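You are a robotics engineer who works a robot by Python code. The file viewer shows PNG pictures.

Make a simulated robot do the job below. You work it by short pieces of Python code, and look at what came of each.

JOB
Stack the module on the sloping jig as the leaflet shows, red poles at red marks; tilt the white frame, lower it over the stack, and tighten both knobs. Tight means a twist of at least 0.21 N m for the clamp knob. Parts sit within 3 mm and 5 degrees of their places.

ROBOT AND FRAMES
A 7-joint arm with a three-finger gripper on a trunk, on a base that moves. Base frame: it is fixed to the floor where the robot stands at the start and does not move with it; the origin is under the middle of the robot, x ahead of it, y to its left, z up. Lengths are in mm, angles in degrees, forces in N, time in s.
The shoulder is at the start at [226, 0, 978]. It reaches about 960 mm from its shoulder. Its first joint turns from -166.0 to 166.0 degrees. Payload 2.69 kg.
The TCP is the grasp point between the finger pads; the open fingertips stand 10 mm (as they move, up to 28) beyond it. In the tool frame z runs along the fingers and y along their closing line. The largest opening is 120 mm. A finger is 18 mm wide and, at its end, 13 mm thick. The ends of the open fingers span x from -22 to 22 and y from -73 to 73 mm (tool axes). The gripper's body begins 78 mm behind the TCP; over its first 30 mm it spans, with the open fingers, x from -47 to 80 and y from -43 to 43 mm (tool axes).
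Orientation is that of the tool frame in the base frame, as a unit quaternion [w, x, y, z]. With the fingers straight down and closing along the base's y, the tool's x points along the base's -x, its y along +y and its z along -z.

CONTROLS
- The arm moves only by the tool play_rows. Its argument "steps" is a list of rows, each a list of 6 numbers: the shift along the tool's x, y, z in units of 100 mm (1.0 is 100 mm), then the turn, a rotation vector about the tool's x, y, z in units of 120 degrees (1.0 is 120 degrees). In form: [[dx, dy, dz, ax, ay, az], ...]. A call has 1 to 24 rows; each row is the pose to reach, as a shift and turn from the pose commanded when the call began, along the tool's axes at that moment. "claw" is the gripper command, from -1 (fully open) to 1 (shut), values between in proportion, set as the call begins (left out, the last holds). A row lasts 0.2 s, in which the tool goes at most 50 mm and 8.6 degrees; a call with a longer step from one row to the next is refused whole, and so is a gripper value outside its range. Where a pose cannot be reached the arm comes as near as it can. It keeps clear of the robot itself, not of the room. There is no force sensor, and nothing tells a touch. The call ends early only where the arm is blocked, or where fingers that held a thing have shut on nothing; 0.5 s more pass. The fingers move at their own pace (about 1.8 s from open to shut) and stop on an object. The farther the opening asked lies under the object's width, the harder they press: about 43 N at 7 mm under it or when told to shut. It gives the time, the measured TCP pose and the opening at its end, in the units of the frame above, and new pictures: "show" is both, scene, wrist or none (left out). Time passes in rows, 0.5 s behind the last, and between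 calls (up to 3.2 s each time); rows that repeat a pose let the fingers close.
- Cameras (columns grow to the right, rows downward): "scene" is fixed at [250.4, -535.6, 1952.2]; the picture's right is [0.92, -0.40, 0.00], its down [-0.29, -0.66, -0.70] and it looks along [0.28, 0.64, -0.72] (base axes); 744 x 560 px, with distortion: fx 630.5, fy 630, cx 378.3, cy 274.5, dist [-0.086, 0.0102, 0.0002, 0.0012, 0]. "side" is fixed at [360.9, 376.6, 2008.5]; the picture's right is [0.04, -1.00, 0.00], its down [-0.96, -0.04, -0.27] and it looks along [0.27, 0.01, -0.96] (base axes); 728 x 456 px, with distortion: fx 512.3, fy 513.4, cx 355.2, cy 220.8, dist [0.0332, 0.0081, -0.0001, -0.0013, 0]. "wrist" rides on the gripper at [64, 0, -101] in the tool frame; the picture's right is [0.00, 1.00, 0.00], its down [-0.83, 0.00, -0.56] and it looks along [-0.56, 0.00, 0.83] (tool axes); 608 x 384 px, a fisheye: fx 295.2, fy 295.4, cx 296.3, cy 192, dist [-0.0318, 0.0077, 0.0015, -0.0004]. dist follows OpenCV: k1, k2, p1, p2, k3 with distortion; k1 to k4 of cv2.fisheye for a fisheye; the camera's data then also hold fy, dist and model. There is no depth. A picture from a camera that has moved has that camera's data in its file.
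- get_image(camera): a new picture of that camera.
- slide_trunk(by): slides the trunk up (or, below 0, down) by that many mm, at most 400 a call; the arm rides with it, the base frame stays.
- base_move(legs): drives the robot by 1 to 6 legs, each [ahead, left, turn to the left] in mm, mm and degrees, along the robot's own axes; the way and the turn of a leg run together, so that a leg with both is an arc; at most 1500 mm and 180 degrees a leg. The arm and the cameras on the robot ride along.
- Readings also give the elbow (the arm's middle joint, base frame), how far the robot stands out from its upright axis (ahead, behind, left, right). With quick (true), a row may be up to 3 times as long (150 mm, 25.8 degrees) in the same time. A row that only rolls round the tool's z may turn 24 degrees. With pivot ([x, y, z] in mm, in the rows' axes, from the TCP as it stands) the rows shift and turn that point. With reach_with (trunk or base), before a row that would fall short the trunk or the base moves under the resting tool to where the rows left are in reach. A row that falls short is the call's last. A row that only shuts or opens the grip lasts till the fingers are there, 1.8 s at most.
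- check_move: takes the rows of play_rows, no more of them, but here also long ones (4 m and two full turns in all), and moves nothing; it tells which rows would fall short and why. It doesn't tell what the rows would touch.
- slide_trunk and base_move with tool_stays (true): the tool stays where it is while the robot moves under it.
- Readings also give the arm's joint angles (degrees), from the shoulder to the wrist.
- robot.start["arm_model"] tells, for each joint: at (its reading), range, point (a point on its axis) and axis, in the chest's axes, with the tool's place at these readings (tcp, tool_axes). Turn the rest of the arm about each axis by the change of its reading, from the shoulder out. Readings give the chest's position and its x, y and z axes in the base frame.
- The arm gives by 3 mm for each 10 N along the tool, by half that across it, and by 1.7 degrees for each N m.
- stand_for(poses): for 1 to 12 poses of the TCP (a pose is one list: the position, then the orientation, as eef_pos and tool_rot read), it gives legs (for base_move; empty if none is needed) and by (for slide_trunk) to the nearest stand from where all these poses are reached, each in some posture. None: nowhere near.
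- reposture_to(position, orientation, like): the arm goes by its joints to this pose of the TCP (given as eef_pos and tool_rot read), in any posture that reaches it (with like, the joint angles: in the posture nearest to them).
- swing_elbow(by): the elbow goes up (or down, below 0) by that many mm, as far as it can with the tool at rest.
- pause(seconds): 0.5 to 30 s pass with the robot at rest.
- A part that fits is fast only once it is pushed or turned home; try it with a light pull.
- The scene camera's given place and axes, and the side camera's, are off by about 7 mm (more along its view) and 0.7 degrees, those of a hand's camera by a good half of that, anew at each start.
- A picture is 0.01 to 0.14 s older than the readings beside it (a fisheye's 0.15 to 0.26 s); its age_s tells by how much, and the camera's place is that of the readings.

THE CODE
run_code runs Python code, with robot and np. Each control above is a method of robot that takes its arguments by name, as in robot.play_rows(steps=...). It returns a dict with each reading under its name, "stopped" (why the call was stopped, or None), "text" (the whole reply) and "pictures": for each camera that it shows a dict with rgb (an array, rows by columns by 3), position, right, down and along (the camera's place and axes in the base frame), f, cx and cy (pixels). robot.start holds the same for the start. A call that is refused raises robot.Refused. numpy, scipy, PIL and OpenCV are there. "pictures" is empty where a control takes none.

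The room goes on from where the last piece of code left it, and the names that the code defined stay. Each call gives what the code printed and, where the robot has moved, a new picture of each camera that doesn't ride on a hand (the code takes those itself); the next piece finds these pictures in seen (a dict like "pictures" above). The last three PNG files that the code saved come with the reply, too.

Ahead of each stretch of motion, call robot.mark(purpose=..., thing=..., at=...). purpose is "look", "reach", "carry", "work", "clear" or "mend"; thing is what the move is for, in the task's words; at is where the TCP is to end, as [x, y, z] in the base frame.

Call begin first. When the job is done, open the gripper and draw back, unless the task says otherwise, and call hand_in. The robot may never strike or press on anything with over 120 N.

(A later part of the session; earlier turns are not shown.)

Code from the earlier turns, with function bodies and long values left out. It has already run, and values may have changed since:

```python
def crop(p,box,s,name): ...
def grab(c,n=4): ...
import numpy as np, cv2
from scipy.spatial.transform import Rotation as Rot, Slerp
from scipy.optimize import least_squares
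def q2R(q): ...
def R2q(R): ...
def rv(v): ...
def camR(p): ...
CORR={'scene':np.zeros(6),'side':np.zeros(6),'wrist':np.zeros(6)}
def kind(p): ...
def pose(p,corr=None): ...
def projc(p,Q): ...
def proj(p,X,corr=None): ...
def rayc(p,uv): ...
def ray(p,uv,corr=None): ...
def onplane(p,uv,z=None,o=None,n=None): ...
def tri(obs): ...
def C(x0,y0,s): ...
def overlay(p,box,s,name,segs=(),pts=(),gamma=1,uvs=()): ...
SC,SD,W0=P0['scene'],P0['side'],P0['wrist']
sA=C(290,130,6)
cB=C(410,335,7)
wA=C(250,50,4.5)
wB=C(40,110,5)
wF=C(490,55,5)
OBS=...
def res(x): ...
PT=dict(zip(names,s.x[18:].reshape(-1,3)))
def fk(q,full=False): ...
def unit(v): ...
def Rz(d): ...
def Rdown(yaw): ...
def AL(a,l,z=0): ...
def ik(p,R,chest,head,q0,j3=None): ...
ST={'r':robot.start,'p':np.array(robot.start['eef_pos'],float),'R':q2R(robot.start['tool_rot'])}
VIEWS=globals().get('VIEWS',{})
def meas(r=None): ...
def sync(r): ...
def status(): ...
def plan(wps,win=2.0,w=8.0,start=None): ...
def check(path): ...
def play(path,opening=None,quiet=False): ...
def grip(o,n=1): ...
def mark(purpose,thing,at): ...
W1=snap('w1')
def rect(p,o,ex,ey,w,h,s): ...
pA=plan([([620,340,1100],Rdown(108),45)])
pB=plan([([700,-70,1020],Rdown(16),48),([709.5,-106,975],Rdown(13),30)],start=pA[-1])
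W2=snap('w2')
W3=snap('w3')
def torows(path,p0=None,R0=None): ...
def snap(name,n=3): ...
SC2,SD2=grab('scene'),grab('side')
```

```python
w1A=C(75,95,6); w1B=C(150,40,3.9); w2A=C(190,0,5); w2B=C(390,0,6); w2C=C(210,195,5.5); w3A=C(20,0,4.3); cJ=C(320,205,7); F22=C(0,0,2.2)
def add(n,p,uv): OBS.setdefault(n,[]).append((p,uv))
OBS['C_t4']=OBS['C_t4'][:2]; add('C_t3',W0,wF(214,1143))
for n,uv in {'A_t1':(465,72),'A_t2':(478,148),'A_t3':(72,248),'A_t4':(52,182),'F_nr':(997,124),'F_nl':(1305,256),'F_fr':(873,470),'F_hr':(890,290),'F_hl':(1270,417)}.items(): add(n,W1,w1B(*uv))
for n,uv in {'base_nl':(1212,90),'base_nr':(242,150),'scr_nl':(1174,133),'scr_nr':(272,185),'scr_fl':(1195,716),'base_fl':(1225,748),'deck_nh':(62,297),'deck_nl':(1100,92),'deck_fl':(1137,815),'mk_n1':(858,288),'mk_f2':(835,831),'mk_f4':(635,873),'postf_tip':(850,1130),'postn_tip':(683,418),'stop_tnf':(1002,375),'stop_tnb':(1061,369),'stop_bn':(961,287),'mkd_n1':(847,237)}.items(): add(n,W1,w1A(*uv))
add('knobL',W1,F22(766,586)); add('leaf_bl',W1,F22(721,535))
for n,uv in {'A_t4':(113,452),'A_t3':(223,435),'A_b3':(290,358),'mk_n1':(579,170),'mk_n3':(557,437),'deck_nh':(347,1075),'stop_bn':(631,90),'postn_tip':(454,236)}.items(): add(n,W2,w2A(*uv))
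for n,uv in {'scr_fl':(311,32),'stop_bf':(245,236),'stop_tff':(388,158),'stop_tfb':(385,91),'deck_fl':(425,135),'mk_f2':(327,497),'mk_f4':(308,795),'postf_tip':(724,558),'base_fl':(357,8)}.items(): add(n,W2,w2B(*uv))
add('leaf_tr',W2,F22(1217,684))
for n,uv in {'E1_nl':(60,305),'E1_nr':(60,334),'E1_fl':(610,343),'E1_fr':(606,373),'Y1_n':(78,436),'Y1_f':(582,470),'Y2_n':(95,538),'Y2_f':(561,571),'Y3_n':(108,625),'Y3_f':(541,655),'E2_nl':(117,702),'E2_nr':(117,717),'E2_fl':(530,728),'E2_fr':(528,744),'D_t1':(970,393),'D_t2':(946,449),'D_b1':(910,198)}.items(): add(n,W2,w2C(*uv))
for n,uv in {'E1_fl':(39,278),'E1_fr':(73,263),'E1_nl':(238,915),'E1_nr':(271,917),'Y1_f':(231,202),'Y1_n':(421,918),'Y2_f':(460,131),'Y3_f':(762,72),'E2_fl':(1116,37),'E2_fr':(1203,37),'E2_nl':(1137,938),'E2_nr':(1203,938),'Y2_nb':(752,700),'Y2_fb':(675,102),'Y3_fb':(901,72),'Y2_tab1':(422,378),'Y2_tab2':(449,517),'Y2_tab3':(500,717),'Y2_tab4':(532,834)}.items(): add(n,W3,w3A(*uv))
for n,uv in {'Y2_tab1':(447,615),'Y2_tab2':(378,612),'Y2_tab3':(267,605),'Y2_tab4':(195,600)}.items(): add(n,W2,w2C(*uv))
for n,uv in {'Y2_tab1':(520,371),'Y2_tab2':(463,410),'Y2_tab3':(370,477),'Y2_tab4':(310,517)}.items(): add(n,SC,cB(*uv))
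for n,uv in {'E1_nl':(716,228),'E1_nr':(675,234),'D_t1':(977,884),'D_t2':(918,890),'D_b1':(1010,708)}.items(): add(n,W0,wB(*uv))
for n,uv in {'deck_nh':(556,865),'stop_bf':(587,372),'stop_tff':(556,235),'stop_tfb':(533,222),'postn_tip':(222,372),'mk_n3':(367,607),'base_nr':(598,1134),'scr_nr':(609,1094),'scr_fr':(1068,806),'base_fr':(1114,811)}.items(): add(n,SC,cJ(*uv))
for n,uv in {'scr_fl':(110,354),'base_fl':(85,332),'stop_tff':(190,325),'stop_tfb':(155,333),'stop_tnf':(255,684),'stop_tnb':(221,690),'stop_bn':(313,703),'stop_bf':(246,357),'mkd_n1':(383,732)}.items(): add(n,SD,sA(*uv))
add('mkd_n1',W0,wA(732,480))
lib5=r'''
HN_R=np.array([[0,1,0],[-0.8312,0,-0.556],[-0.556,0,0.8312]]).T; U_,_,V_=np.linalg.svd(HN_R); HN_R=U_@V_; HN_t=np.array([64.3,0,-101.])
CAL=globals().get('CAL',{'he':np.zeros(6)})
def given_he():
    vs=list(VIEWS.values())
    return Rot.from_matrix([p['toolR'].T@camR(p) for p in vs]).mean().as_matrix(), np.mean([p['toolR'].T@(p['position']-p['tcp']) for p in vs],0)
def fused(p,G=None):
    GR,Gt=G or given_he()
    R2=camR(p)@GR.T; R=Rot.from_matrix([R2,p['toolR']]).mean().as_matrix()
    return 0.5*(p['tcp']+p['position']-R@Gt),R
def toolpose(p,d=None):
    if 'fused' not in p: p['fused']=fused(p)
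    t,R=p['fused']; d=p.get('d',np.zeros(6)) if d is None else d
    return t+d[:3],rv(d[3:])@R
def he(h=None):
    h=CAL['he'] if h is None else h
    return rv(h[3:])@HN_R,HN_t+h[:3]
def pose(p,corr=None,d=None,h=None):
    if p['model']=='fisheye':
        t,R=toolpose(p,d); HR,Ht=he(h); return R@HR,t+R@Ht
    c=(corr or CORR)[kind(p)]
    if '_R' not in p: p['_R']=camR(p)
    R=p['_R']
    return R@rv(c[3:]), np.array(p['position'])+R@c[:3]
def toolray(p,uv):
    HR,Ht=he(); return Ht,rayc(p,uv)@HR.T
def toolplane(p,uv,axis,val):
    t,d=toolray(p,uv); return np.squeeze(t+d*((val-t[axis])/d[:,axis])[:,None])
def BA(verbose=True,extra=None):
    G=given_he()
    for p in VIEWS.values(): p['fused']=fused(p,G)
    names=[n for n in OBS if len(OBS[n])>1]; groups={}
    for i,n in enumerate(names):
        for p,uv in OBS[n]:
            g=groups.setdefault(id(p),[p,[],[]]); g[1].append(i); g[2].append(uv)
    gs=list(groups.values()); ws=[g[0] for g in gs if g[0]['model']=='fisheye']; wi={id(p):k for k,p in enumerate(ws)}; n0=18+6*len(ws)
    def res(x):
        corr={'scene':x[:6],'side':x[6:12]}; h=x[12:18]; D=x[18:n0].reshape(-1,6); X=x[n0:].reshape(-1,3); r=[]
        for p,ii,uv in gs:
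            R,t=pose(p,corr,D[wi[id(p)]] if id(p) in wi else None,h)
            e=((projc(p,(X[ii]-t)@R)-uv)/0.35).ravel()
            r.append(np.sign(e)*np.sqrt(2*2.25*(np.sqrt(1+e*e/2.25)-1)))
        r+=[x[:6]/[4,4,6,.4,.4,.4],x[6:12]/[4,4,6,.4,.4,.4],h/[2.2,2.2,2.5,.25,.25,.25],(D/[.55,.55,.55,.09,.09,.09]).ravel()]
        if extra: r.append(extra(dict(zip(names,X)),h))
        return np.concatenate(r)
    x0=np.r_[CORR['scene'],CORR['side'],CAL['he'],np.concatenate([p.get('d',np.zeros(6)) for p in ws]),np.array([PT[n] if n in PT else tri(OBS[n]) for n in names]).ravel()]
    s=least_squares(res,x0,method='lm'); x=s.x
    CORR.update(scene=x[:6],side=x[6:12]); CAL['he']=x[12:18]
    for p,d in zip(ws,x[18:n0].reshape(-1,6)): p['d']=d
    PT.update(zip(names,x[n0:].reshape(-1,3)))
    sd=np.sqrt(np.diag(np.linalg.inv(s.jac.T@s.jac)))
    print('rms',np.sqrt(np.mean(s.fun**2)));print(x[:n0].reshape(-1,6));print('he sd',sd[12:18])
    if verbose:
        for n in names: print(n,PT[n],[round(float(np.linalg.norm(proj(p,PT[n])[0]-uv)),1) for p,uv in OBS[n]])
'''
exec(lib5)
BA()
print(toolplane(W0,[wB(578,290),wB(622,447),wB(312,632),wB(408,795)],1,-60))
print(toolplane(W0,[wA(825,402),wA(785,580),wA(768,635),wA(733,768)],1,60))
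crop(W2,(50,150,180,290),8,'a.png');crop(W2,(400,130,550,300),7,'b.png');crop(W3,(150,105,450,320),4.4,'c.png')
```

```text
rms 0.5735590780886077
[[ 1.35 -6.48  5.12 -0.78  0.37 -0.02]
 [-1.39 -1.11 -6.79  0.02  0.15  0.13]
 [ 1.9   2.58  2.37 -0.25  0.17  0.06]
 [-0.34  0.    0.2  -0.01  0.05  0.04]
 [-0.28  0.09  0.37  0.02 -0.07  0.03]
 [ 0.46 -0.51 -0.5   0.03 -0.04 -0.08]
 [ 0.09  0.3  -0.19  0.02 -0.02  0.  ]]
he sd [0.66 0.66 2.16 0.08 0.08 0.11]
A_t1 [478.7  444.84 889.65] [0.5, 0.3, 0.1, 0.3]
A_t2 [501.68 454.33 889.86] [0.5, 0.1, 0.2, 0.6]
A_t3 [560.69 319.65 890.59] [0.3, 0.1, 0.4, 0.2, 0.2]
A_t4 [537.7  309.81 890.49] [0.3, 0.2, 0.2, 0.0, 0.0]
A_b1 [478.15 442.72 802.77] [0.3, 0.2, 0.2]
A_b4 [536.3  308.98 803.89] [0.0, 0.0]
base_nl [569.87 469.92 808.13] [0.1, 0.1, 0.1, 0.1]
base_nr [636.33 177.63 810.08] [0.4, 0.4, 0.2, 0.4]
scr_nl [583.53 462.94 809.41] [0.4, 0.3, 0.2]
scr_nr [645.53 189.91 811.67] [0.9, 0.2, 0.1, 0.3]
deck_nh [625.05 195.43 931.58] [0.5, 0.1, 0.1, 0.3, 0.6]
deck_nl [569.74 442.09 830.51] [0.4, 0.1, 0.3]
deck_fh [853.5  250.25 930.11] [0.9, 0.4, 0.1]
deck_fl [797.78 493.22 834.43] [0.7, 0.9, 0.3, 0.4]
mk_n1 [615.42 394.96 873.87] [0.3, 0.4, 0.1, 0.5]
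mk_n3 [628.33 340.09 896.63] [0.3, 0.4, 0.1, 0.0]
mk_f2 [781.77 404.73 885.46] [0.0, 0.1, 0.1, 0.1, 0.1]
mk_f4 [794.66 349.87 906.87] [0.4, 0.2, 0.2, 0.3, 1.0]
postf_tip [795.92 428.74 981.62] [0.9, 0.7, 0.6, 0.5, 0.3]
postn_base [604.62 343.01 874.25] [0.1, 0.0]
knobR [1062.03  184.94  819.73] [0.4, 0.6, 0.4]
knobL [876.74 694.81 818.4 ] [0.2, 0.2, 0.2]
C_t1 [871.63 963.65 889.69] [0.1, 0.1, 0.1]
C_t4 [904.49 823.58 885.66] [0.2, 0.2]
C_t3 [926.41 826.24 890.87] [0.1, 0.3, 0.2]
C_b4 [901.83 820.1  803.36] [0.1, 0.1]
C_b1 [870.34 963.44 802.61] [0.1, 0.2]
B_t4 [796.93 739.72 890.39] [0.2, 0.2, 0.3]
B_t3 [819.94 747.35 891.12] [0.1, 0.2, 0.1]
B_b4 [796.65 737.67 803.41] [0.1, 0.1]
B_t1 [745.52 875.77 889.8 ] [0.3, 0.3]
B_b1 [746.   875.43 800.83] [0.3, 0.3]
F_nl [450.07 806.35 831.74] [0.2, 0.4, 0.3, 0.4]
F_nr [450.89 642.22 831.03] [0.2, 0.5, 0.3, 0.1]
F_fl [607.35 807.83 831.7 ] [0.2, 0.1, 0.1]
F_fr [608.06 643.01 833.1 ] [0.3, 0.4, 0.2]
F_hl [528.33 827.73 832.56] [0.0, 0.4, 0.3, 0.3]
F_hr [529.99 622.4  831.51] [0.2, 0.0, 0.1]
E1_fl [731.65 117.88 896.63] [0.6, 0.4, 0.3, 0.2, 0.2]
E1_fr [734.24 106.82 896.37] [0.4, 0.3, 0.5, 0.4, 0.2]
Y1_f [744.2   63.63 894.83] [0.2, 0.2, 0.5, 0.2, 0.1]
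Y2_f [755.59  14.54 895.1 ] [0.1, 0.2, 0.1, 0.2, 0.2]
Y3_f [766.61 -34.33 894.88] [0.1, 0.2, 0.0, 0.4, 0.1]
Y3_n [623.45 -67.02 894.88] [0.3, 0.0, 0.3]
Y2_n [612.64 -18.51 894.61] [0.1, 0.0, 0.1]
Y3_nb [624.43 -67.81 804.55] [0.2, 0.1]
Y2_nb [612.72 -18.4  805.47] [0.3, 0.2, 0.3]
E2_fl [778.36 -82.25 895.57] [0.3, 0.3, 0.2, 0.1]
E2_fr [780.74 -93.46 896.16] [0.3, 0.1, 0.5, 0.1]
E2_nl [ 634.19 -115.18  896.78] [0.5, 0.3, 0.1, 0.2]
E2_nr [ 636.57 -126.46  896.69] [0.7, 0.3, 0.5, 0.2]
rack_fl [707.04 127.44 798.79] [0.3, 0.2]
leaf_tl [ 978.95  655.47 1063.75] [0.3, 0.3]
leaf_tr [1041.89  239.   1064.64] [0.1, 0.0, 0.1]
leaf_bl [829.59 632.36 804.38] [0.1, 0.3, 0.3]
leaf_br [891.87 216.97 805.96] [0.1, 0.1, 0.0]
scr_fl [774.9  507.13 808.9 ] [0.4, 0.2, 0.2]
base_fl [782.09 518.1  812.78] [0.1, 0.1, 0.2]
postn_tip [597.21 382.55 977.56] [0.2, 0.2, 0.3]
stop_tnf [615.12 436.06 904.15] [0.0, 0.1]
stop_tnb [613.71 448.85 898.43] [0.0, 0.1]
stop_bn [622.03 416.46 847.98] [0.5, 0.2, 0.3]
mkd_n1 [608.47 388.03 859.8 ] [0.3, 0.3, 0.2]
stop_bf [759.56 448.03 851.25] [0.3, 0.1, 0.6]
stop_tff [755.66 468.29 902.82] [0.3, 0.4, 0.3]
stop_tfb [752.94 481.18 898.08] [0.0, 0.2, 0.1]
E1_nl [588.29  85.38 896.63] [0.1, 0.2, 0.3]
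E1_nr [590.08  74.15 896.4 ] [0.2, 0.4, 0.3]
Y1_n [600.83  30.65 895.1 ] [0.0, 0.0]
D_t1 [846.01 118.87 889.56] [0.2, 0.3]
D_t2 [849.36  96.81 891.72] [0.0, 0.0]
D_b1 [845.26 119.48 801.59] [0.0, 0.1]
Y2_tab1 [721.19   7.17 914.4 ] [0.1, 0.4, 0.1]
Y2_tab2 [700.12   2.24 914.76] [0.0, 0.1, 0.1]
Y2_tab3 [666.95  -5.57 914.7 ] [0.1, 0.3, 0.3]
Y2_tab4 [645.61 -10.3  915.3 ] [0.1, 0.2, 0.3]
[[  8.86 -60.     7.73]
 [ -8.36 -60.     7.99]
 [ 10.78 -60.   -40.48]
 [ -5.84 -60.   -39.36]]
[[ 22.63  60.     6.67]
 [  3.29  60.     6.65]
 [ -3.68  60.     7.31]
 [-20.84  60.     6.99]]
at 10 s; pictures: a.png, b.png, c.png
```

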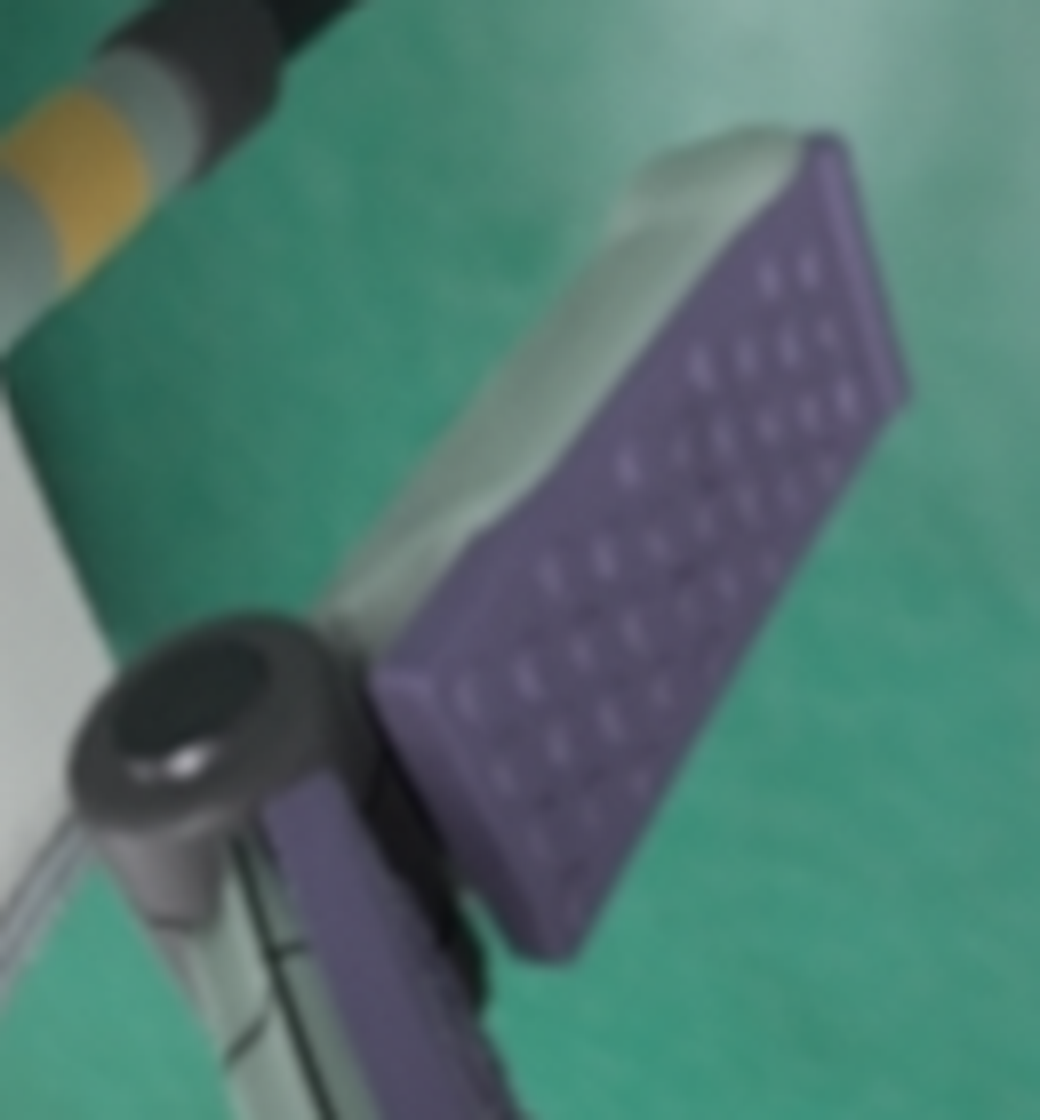

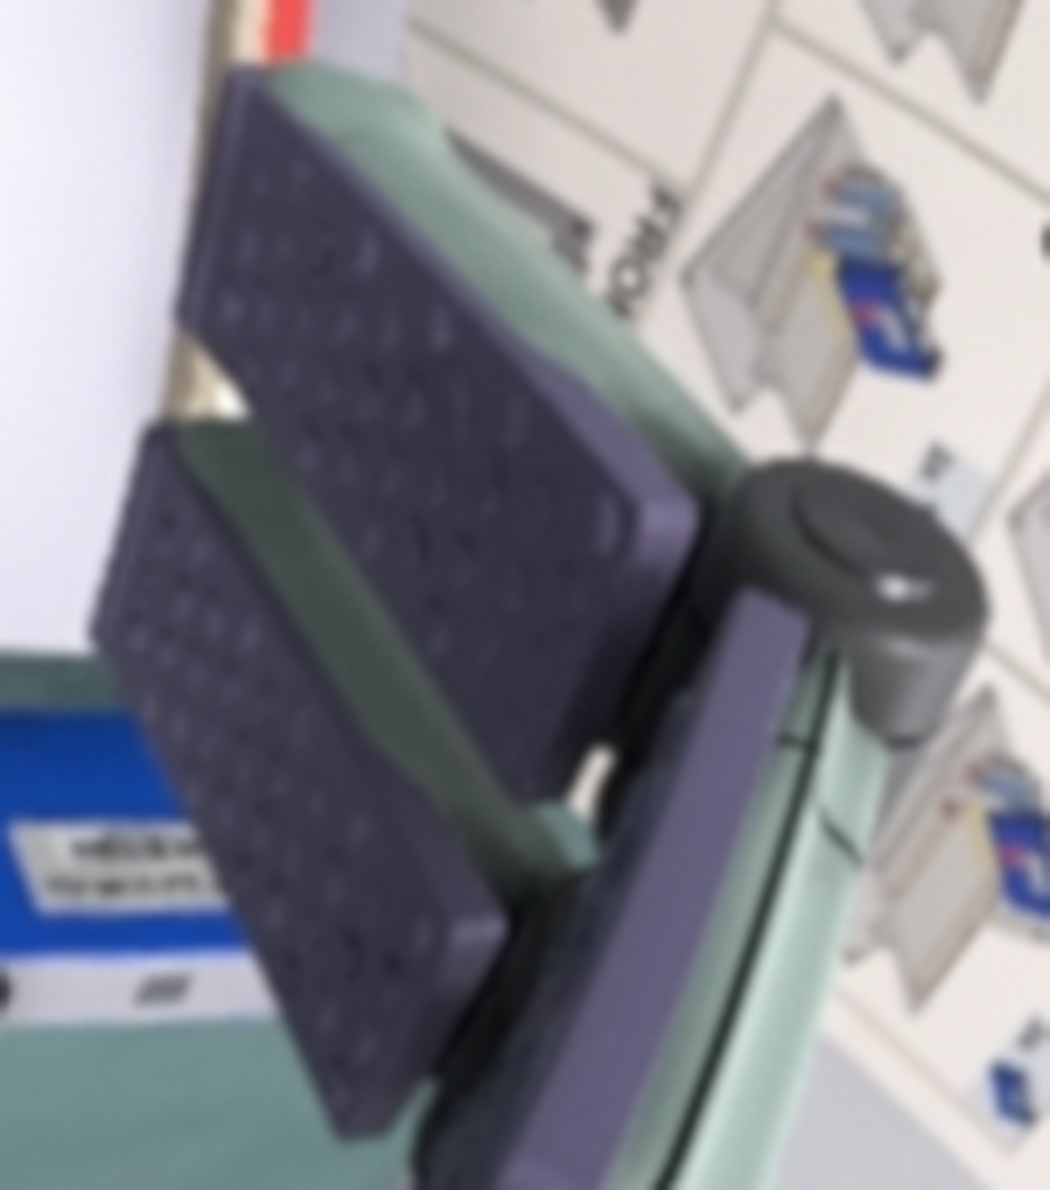

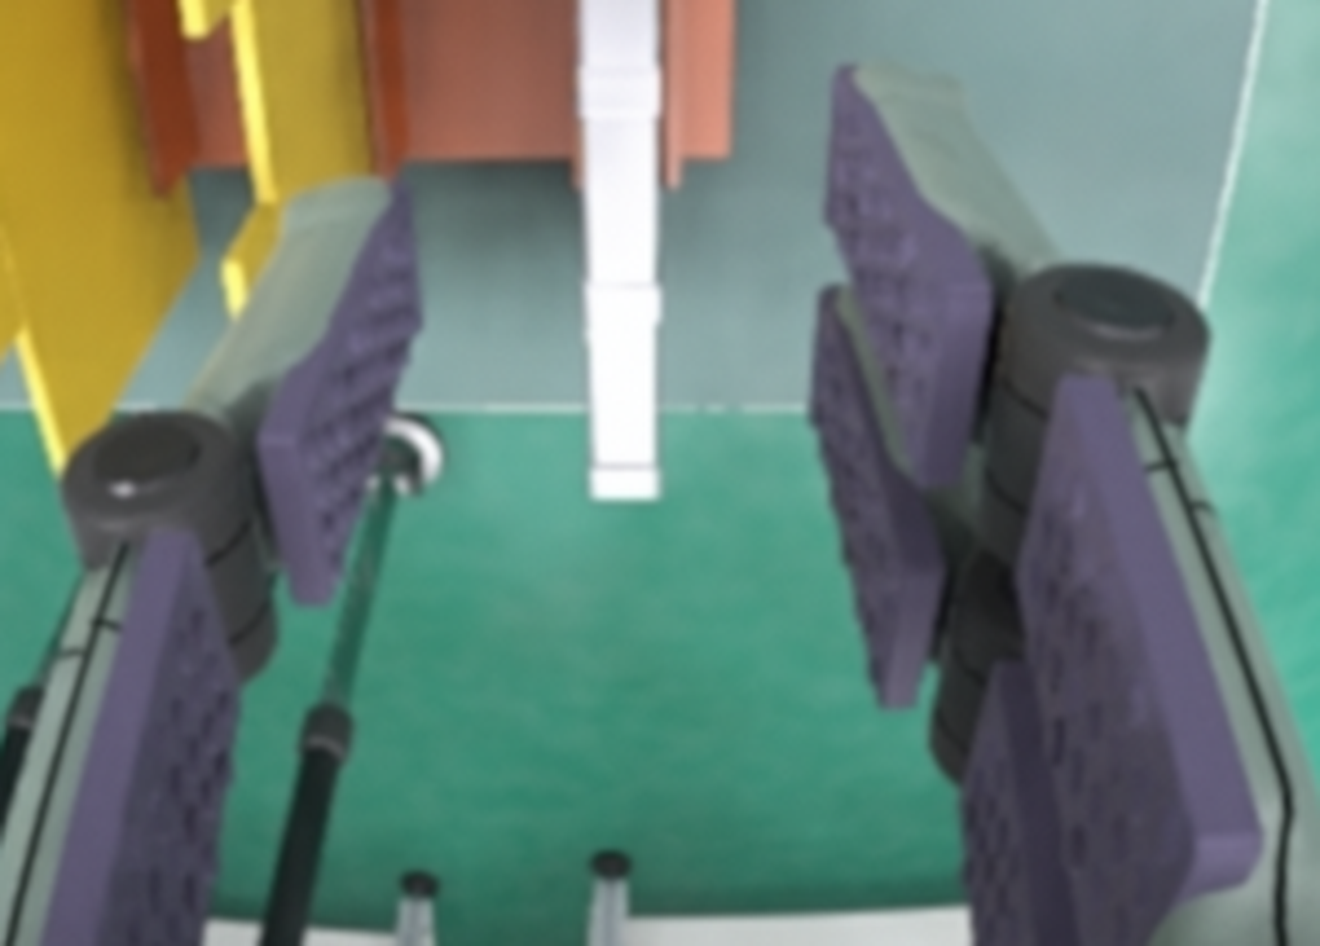

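```python
w3F=C(150,105,4.4)
print(toolplane(W3,w3F(407,185),0,8.9),toolplane(W3,w3F(424,322),0,-8.4),toolplane(W3,w3F(837,68),0,22.6),toolplane(W3,w3F(826,215),0,3.3),toolplane(W3,w3F(818,292),0,-3.7),toolplane(W3,w3F(810,410),0,-20.8))
print('outer tip',toolplane(W3,w3F(290,205),0,8),toolplane(W3,w3F(958,76),0,21),'outer mid',toolplane(W3,w3F(245,305),0,8),toolplane(W3,w3F(185,408),0,8),'knuckle',toolplane(W3,[w3F(62,485),w3F(145,455),w3F(235,445)],0,11))
def jigfit():
    # jig axes: x across (away from robot), y downhill, z normal; origin on the deck at the middle of the stop face
    def model(x):
        dw,dl,dh,mv,mn,m1,mp,sw,sh,st,pv,pu,pn=x[5:]
        return {'deck_nh':(-dw,-dh,0),'deck_fh':(dw,-dh,0),'deck_nl':(-dw,dl,0),'deck_fl':(dw,dl,0),
        'mk_n1':(-mv,-m1,mn),'mk_f2':(mv,-m1-mp,mn),'mk_n3':(-mv,-m1-2*mp,mn),'mk_f4':(mv,-m1-3*mp,mn),
        'stop_bn':(-sw,0,0),'stop_bf':(sw,0,0),'stop_tnf':(-sw,0,sh),'stop_tff':(sw,0,sh),'stop_tnb':(-sw,st,sh),'stop_tfb':(sw,st,sh),'postn_tip':(-pv,-pu,pn),'postf_tip':(pv,-pu,pn)}
    def RJ_(x): return Rz(x[3])@rv([-x[4],0,0])
    def f(x): return np.concatenate([(RJ_(x).T@(PT[n]-x[:3])-m)*(0.5 if n.startswith('deck') else 1) for n,m in model(x).items()])
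    s=least_squares(f,[691,432,850,13,21,117,40,230,82,15,25,30,70,55,14,102,70,112])
    print(s.x); print(dict(zip(model(s.x),s.fun.reshape(-1,3).round(1).tolist())))
    return s.x[:3],RJ_(s.x),s.x
OJ,RJ,xj=jigfit()
def J(v,u,n): return OJ+RJ@np.array([v,-u,n],float)
def toJ(p): return ((np.array(p)-OJ)@RJ)*[1,-1,1]
print('far rail inner foot',toJ(onplane(W2,[w2B(263,255),w2B(256,550),w2B(240,830)],o=OJ,n=RJ[:,2])),toJ(onplane(W0,[wA(263,1112),wA(520,975),wA(770,840)],o=OJ,n=RJ[:,2])))
print('near rail inner foot',toJ(onplane(W2,[w2A(623,100),w2A(570,700),w2A(543,1060)],o=OJ,n=RJ[:,2])))
print('near rail top',toJ(onplane(W2,[w2A(563,132),w2A(602,134),w2A(538,475),w2A(574,477)],o=J(0,0,xj[9]),n=RJ[:,2])))
print('post',toJ(onplane(W2,[w2B(625,567),w2B(724,558),w2B(690,540),w2B(690,583),w2B(570,533),w2B(570,608)],o=J(xj[15],0,0),n=RJ[:,0])))
for e in ['E1','E2']:
    c=np.mean([PT[e+k] for k in ['_fl','_fr','_nl','_nr']],0); d=(PT[e+'_fl']+PT[e+'_fr']-PT[e+'_nl']-PT[e+'_nr'])/2; print(e,c,np.linalg.norm(d),np.degrees(np.arctan2(d[1],d[0])))
for e in ['Y1','Y2','Y3']:
    d=PT[e+'_f']-PT[e+'_n']; print(e,(PT[e+'_f']+PT[e+'_n'])/2,np.linalg.norm(d),np.degrees(np.arctan2(d[1],d[0])))
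print('rack wall top',onplane(SC,[cB(778,803),cB(540,985)],o=PT['E2_fr']+AL(0,-2),n=AL(0,1)),'plate foot',onplane(SC,[cB(457,1068)],o=PT['E2_fr'],n=AL(0,1)))
print('pockets',onplane(W3,[w3A(105,292),w3A(130,420),w3A(140,458),w3A(173,583),w3A(186,620),w3A(220,735)],o=PT['E1_fr'],n=AL(0,1))@Rz(13))
```

```text
[  8.9  -22.43  26.24] [ -8.4  -22.12  26.64] [22.6  22.26 24.34] [ 3.3  23.   29.86] [-3.7  21.95 24.87] [-20.8   22.43  26.8 ]
outer tip [  8.   -35.04  23.92] [21.   35.73 27.55] outer mid [  8.   -34.33   2.58] [  8.   -35.21 -14.28] knuckle [[ 11.   -40.38 -28.69]
 [ 11.   -34.71 -24.84]
 [ 11.   -27.75 -23.47]]
[690.85 431.95 848.95  13.09  21.04 117.16  39.87 229.74  82.12  17.01  26.74  30.25  71.37  58.31  13.95 102.    72.02 112.27]
{'deck_nh': [-0.2, -0.5, -0.1], 'deck_fh': [0.1, 0.5, -0.5], 'deck_nl': [0.7, 0.8, -1.9], 'deck_fl': [0.4, -0.8, -0.4], 'mk_n1': [0.3, 0.1, -0.5], 'mk_f2': [0.3, -0.1, 0.2], 'mk_n3': [0.4, -0.2, 0.5], 'mk_f4': [0.4, 0.1, -0.1], 'stop_bn': [0.8, 0.8, -0.7], 'stop_bf': [-0.8, -0.7, 2.2], 'stop_tnf': [-1.5, -0.1, 0.8], 'stop_tff': [-0.0, -0.0, -0.6], 'stop_tnb': [0.1, -0.0, 0.1], 'stop_tfb': [0.3, 0.0, -0.3], 'postn_tip': [-0.4, 0.7, -1.9], 'postf_tip': [-0.4, -0.7, 1.9]}
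far rail inner foot [[ 75.58   3.31  -0.  ]
 [ 75.55  67.51   0.  ]
 [ 76.65 124.67   0.  ]] [[ 81.84 226.45  -0.  ]
 [ 76.01 122.04   0.  ]
 [ 78.25   3.99  -0.  ]]
near rail inner foot [[-72.3    2.62   0.  ]
 [-73.88 142.62  -0.  ]
 [-73.54 224.13  -0.  ]]
near rail top [[-85.57  18.55  17.01]
 [-77.32  18.19  17.01]
 [-85.06  95.61  17.01]
 [-77.64  95.42  17.01]]
post [[102.    72.35  88.41]
 [102.    72.42 114.08]
 [102.    68.99 105.49]
 [102.    75.96 105.78]
 [102.    65.26  72.28]
 [102.    78.61  73.08]]
E1 [661.07  96.06 896.51] 147.40996053498205 12.770700521531634
E2 [ 707.47 -104.34  896.3 ] 147.89320123851567 12.878967256156068
Y1 [672.51  47.14 894.97] 147.11907724031755 12.952882751873132
Y2 [684.11  -1.98 894.85] 146.7259693470125 13.016366308335089
Y3 [695.03 -50.68 894.88] 146.85000896728025 12.862005682824304
rack wall top [[ 755.82 -101.27  824.22]
 [ 666.07 -121.99  825.92]] plate foot [ 641.19 -125.68  803.09]
pockets [[731.51 -61.09 888.9 ]
 [705.01 -61.09 889.27]
 [696.88 -61.09 889.02]
 [669.8  -61.09 889.33]
 [661.23 -61.09 888.85]
 [634.99 -61.09 890.28]]
at 10 s; pictures: none, as the robot has not moved
```

```python
def anchor(p,a=0.7):
    t,R=toolpose(p); e=t-ST['p']; w=np.degrees(Rot.from_matrix(R@ST['R'].T).as_rotvec())
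    print('anchor',e,w); ST['p']=ST['p']+a*e; ST['R']=rv(a*w)@ST['R']
for p in (W1,W2,W3):
    t,R=toolpose(p); print(t-p['cmd'][0],np.degrees(Rot.from_matrix(R@p['cmd'][1].T).as_rotvec()))
anchor(W3)
g=np.array([707.5,-104.3,899.3]);Rg=Rdown(12.9)
mark('reach','end plate',g)
play(plan([(g,Rg,25)]),36)
grip(0)
W4=snap('w4'); crop(W4,(0,0,608,384),2.2,'a.png')
```

```text
[-1.31  0.45  0.78] [ 0.06 -0.05  0.  ]
[-0.82  0.74 -1.54] [ 0.18  0.08 -0.13]
[-1.77  0.61 -1.07] [ 0.34  0.07 -0.21]
anchor [-1.77  0.61 -1.07] [ 0.34  0.07 -0.21]
t 11.3 stopped None pos [ 708.3 -103.6  898.3] open 35.9 | meas-cmd(tool) [ 0.94 -0.5   1.  ] [-0.35  0.08  0.16]
   q [96.4, 100.6, -84.2, 94.8, -79.3, 94.8, 0.0] elbow [353.9, -146.2, 1097.3] base [54.2, 147.7, 13.3] chest [176.0, 175.1, 1028.5]
t 12.4 stopped None pos [ 708.2 -103.7  898.2] open 12.0 | meas-cmd(tool) [ 0.82 -0.43  1.1 ] [-0.35  0.08  0.04]
   q [96.4, 100.6, -84.2, 94.7, -79.3, 94.8, -0.1] elbow [353.9, -146.2, 1097.3] base [54.2, 147.7, 13.3] chest [176.0, 175.1, 1028.4]
at 12 s; pictures: scene, side, a.png
```

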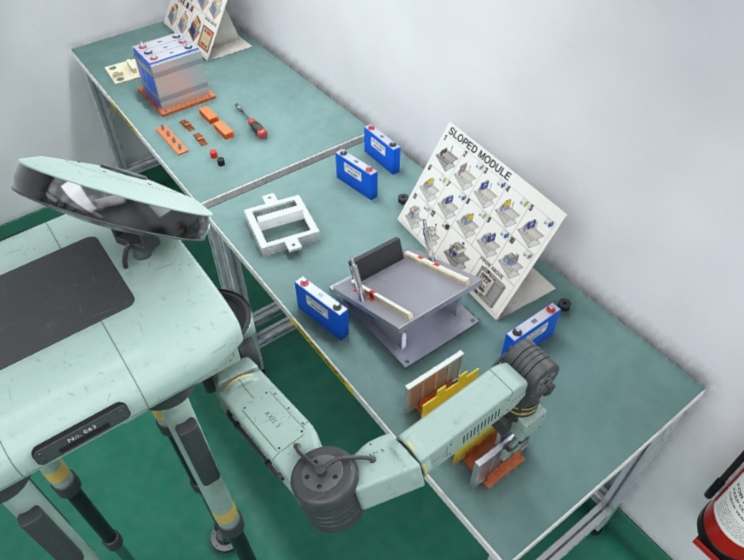

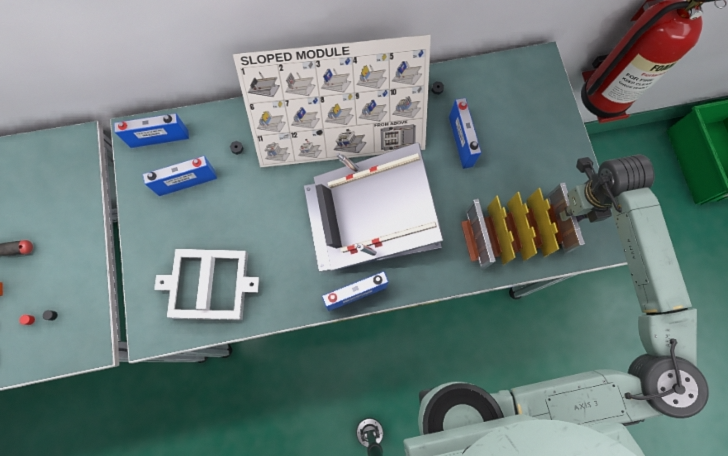

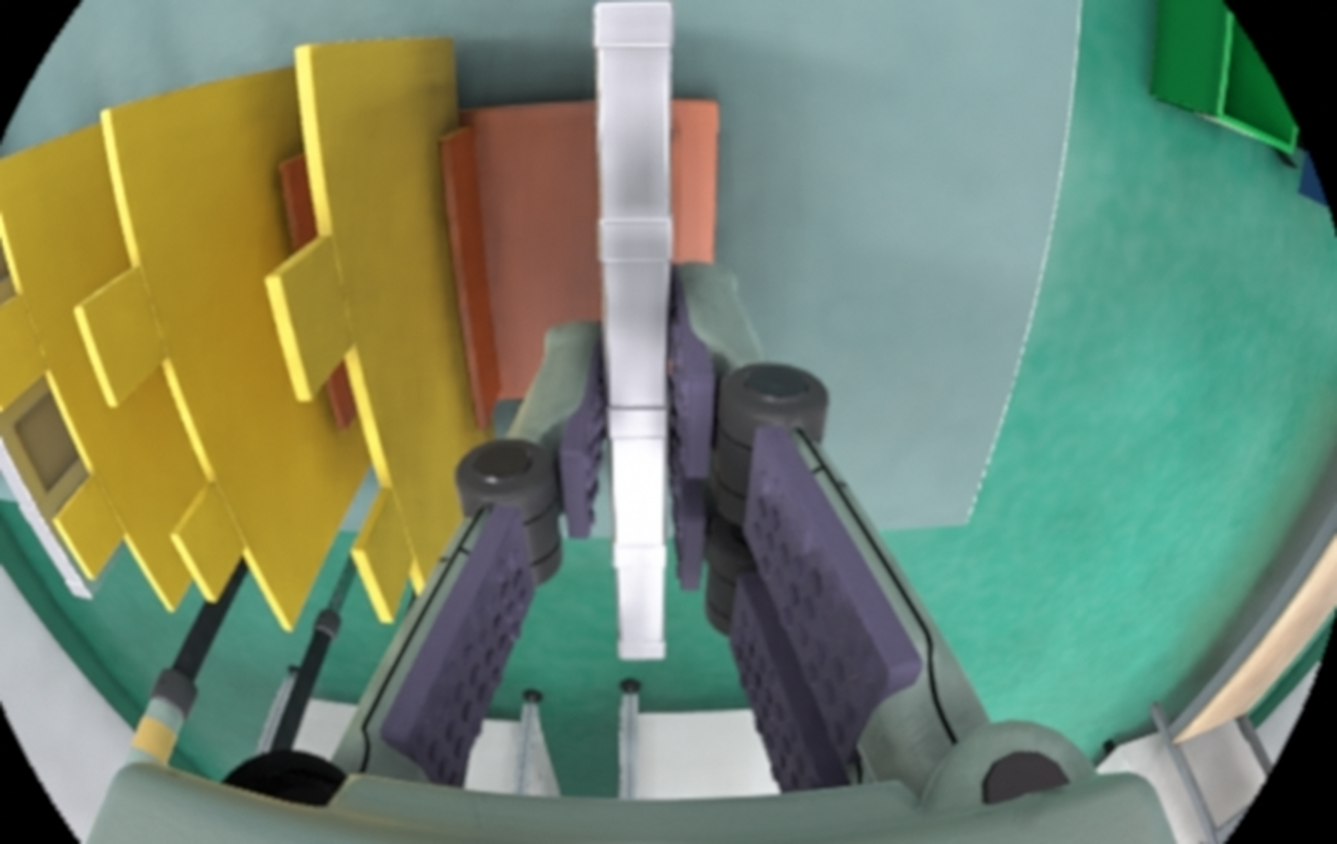

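```python
def RT(lean=0): # hand over the jig, camera on the far side; lean>0 brings the hand back toward upright
    return RJ@rv([lean,0,0])@np.diag([1,-1,-1.])
print(RT(0),RT(21))
pre=J(0,12,127)
path=plan([(g+[0,0,35],Rg,22),(g+[0,0,140],Rg,45),(J(0,275,131),RT(14),48),(pre,RT(0),45)])
r=check(path)
print(np.array([p+R@[0,0,93.5] for p,R in path]).round(0).tolist())
```

```text
[[ 0.97  0.21  0.08]
 [ 0.23 -0.91 -0.35]
 [ 0.    0.36 -0.93]] [[ 0.97  0.23  0.  ]
 [ 0.23 -0.97 -0.  ]
 [ 0.    0.   -1.  ]]
19 rows: every row is in reach
[[708.0, -104.0, 811.0], [708.0, -104.0, 828.0], [708.0, -104.0, 860.0], [708.0, -104.0, 902.0], [709.0, -92.0, 935.0], [712.0, -59.0, 950.0], [717.0, -13.0, 955.0], [722.0, 32.0, 959.0], [726.0, 78.0, 963.0], [731.0, 123.0, 968.0], [736.0, 168.0, 972.0], [738.0, 212.0, 972.0], [733.0, 251.0, 962.0], [725.0, 287.0, 946.0], [716.0, 324.0, 931.0], [708.0, 360.0, 915.0], [699.0, 397.0, 900.0], [693.0, 423.0, 888.0], [691.0, 433.0, 885.0]]
at 12 s; pictures: scene, side
```

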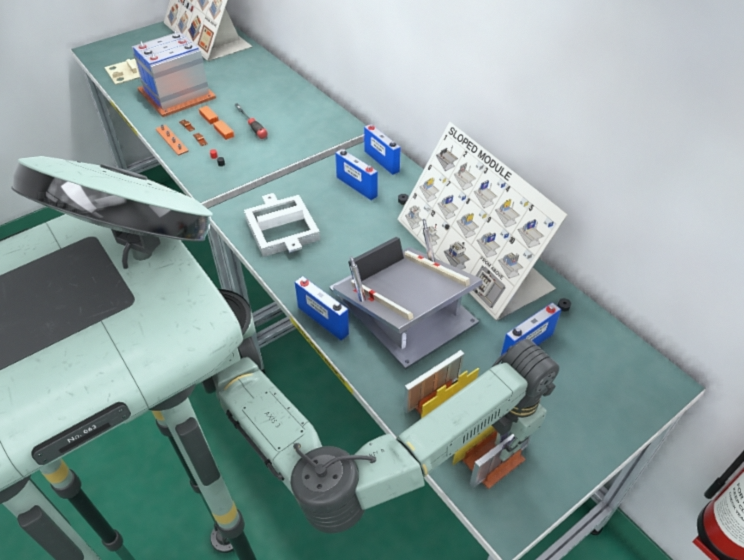

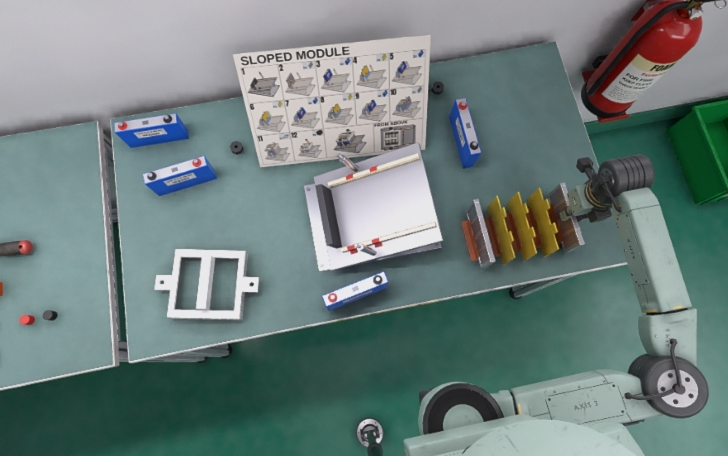

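```python
pre=J(0,16,125)
path=plan([(g+[0,0,35],Rg,22),(g+[0,0,145],Rg,45),(J(0,275,136),RT(14),48),(J(0,45,130),RT(1),45),(pre,RT(0),22)])
mark('carry','end plate',J(0,6,94))
play(path)
W5=snap('w5'); crop(W5,(0,0,608,384),2.2,'a.png'); crop(W5,(200,0,460,130),5,'b.png')
crop(seen['scene'],(320,175,490,345),7,'c.png')
```

```text
t 16.9 stopped None pos [685.4 461.3 970.9] open 12.0 | meas-cmd(tool) [ 1.34 -0.06  0.47] [ 0.28 -0.04 -0.12]
   q [21.5, 116.9, -91.4, 92.8, -70.2, 107.0, 69.8] elbow [593.4, 187.2, 1190.4] base [54.2, 147.7, 13.3] chest [176.2, 175.2, 1028.8]
at 17 s; pictures: scene, side, a.png, b.png, c.png
```

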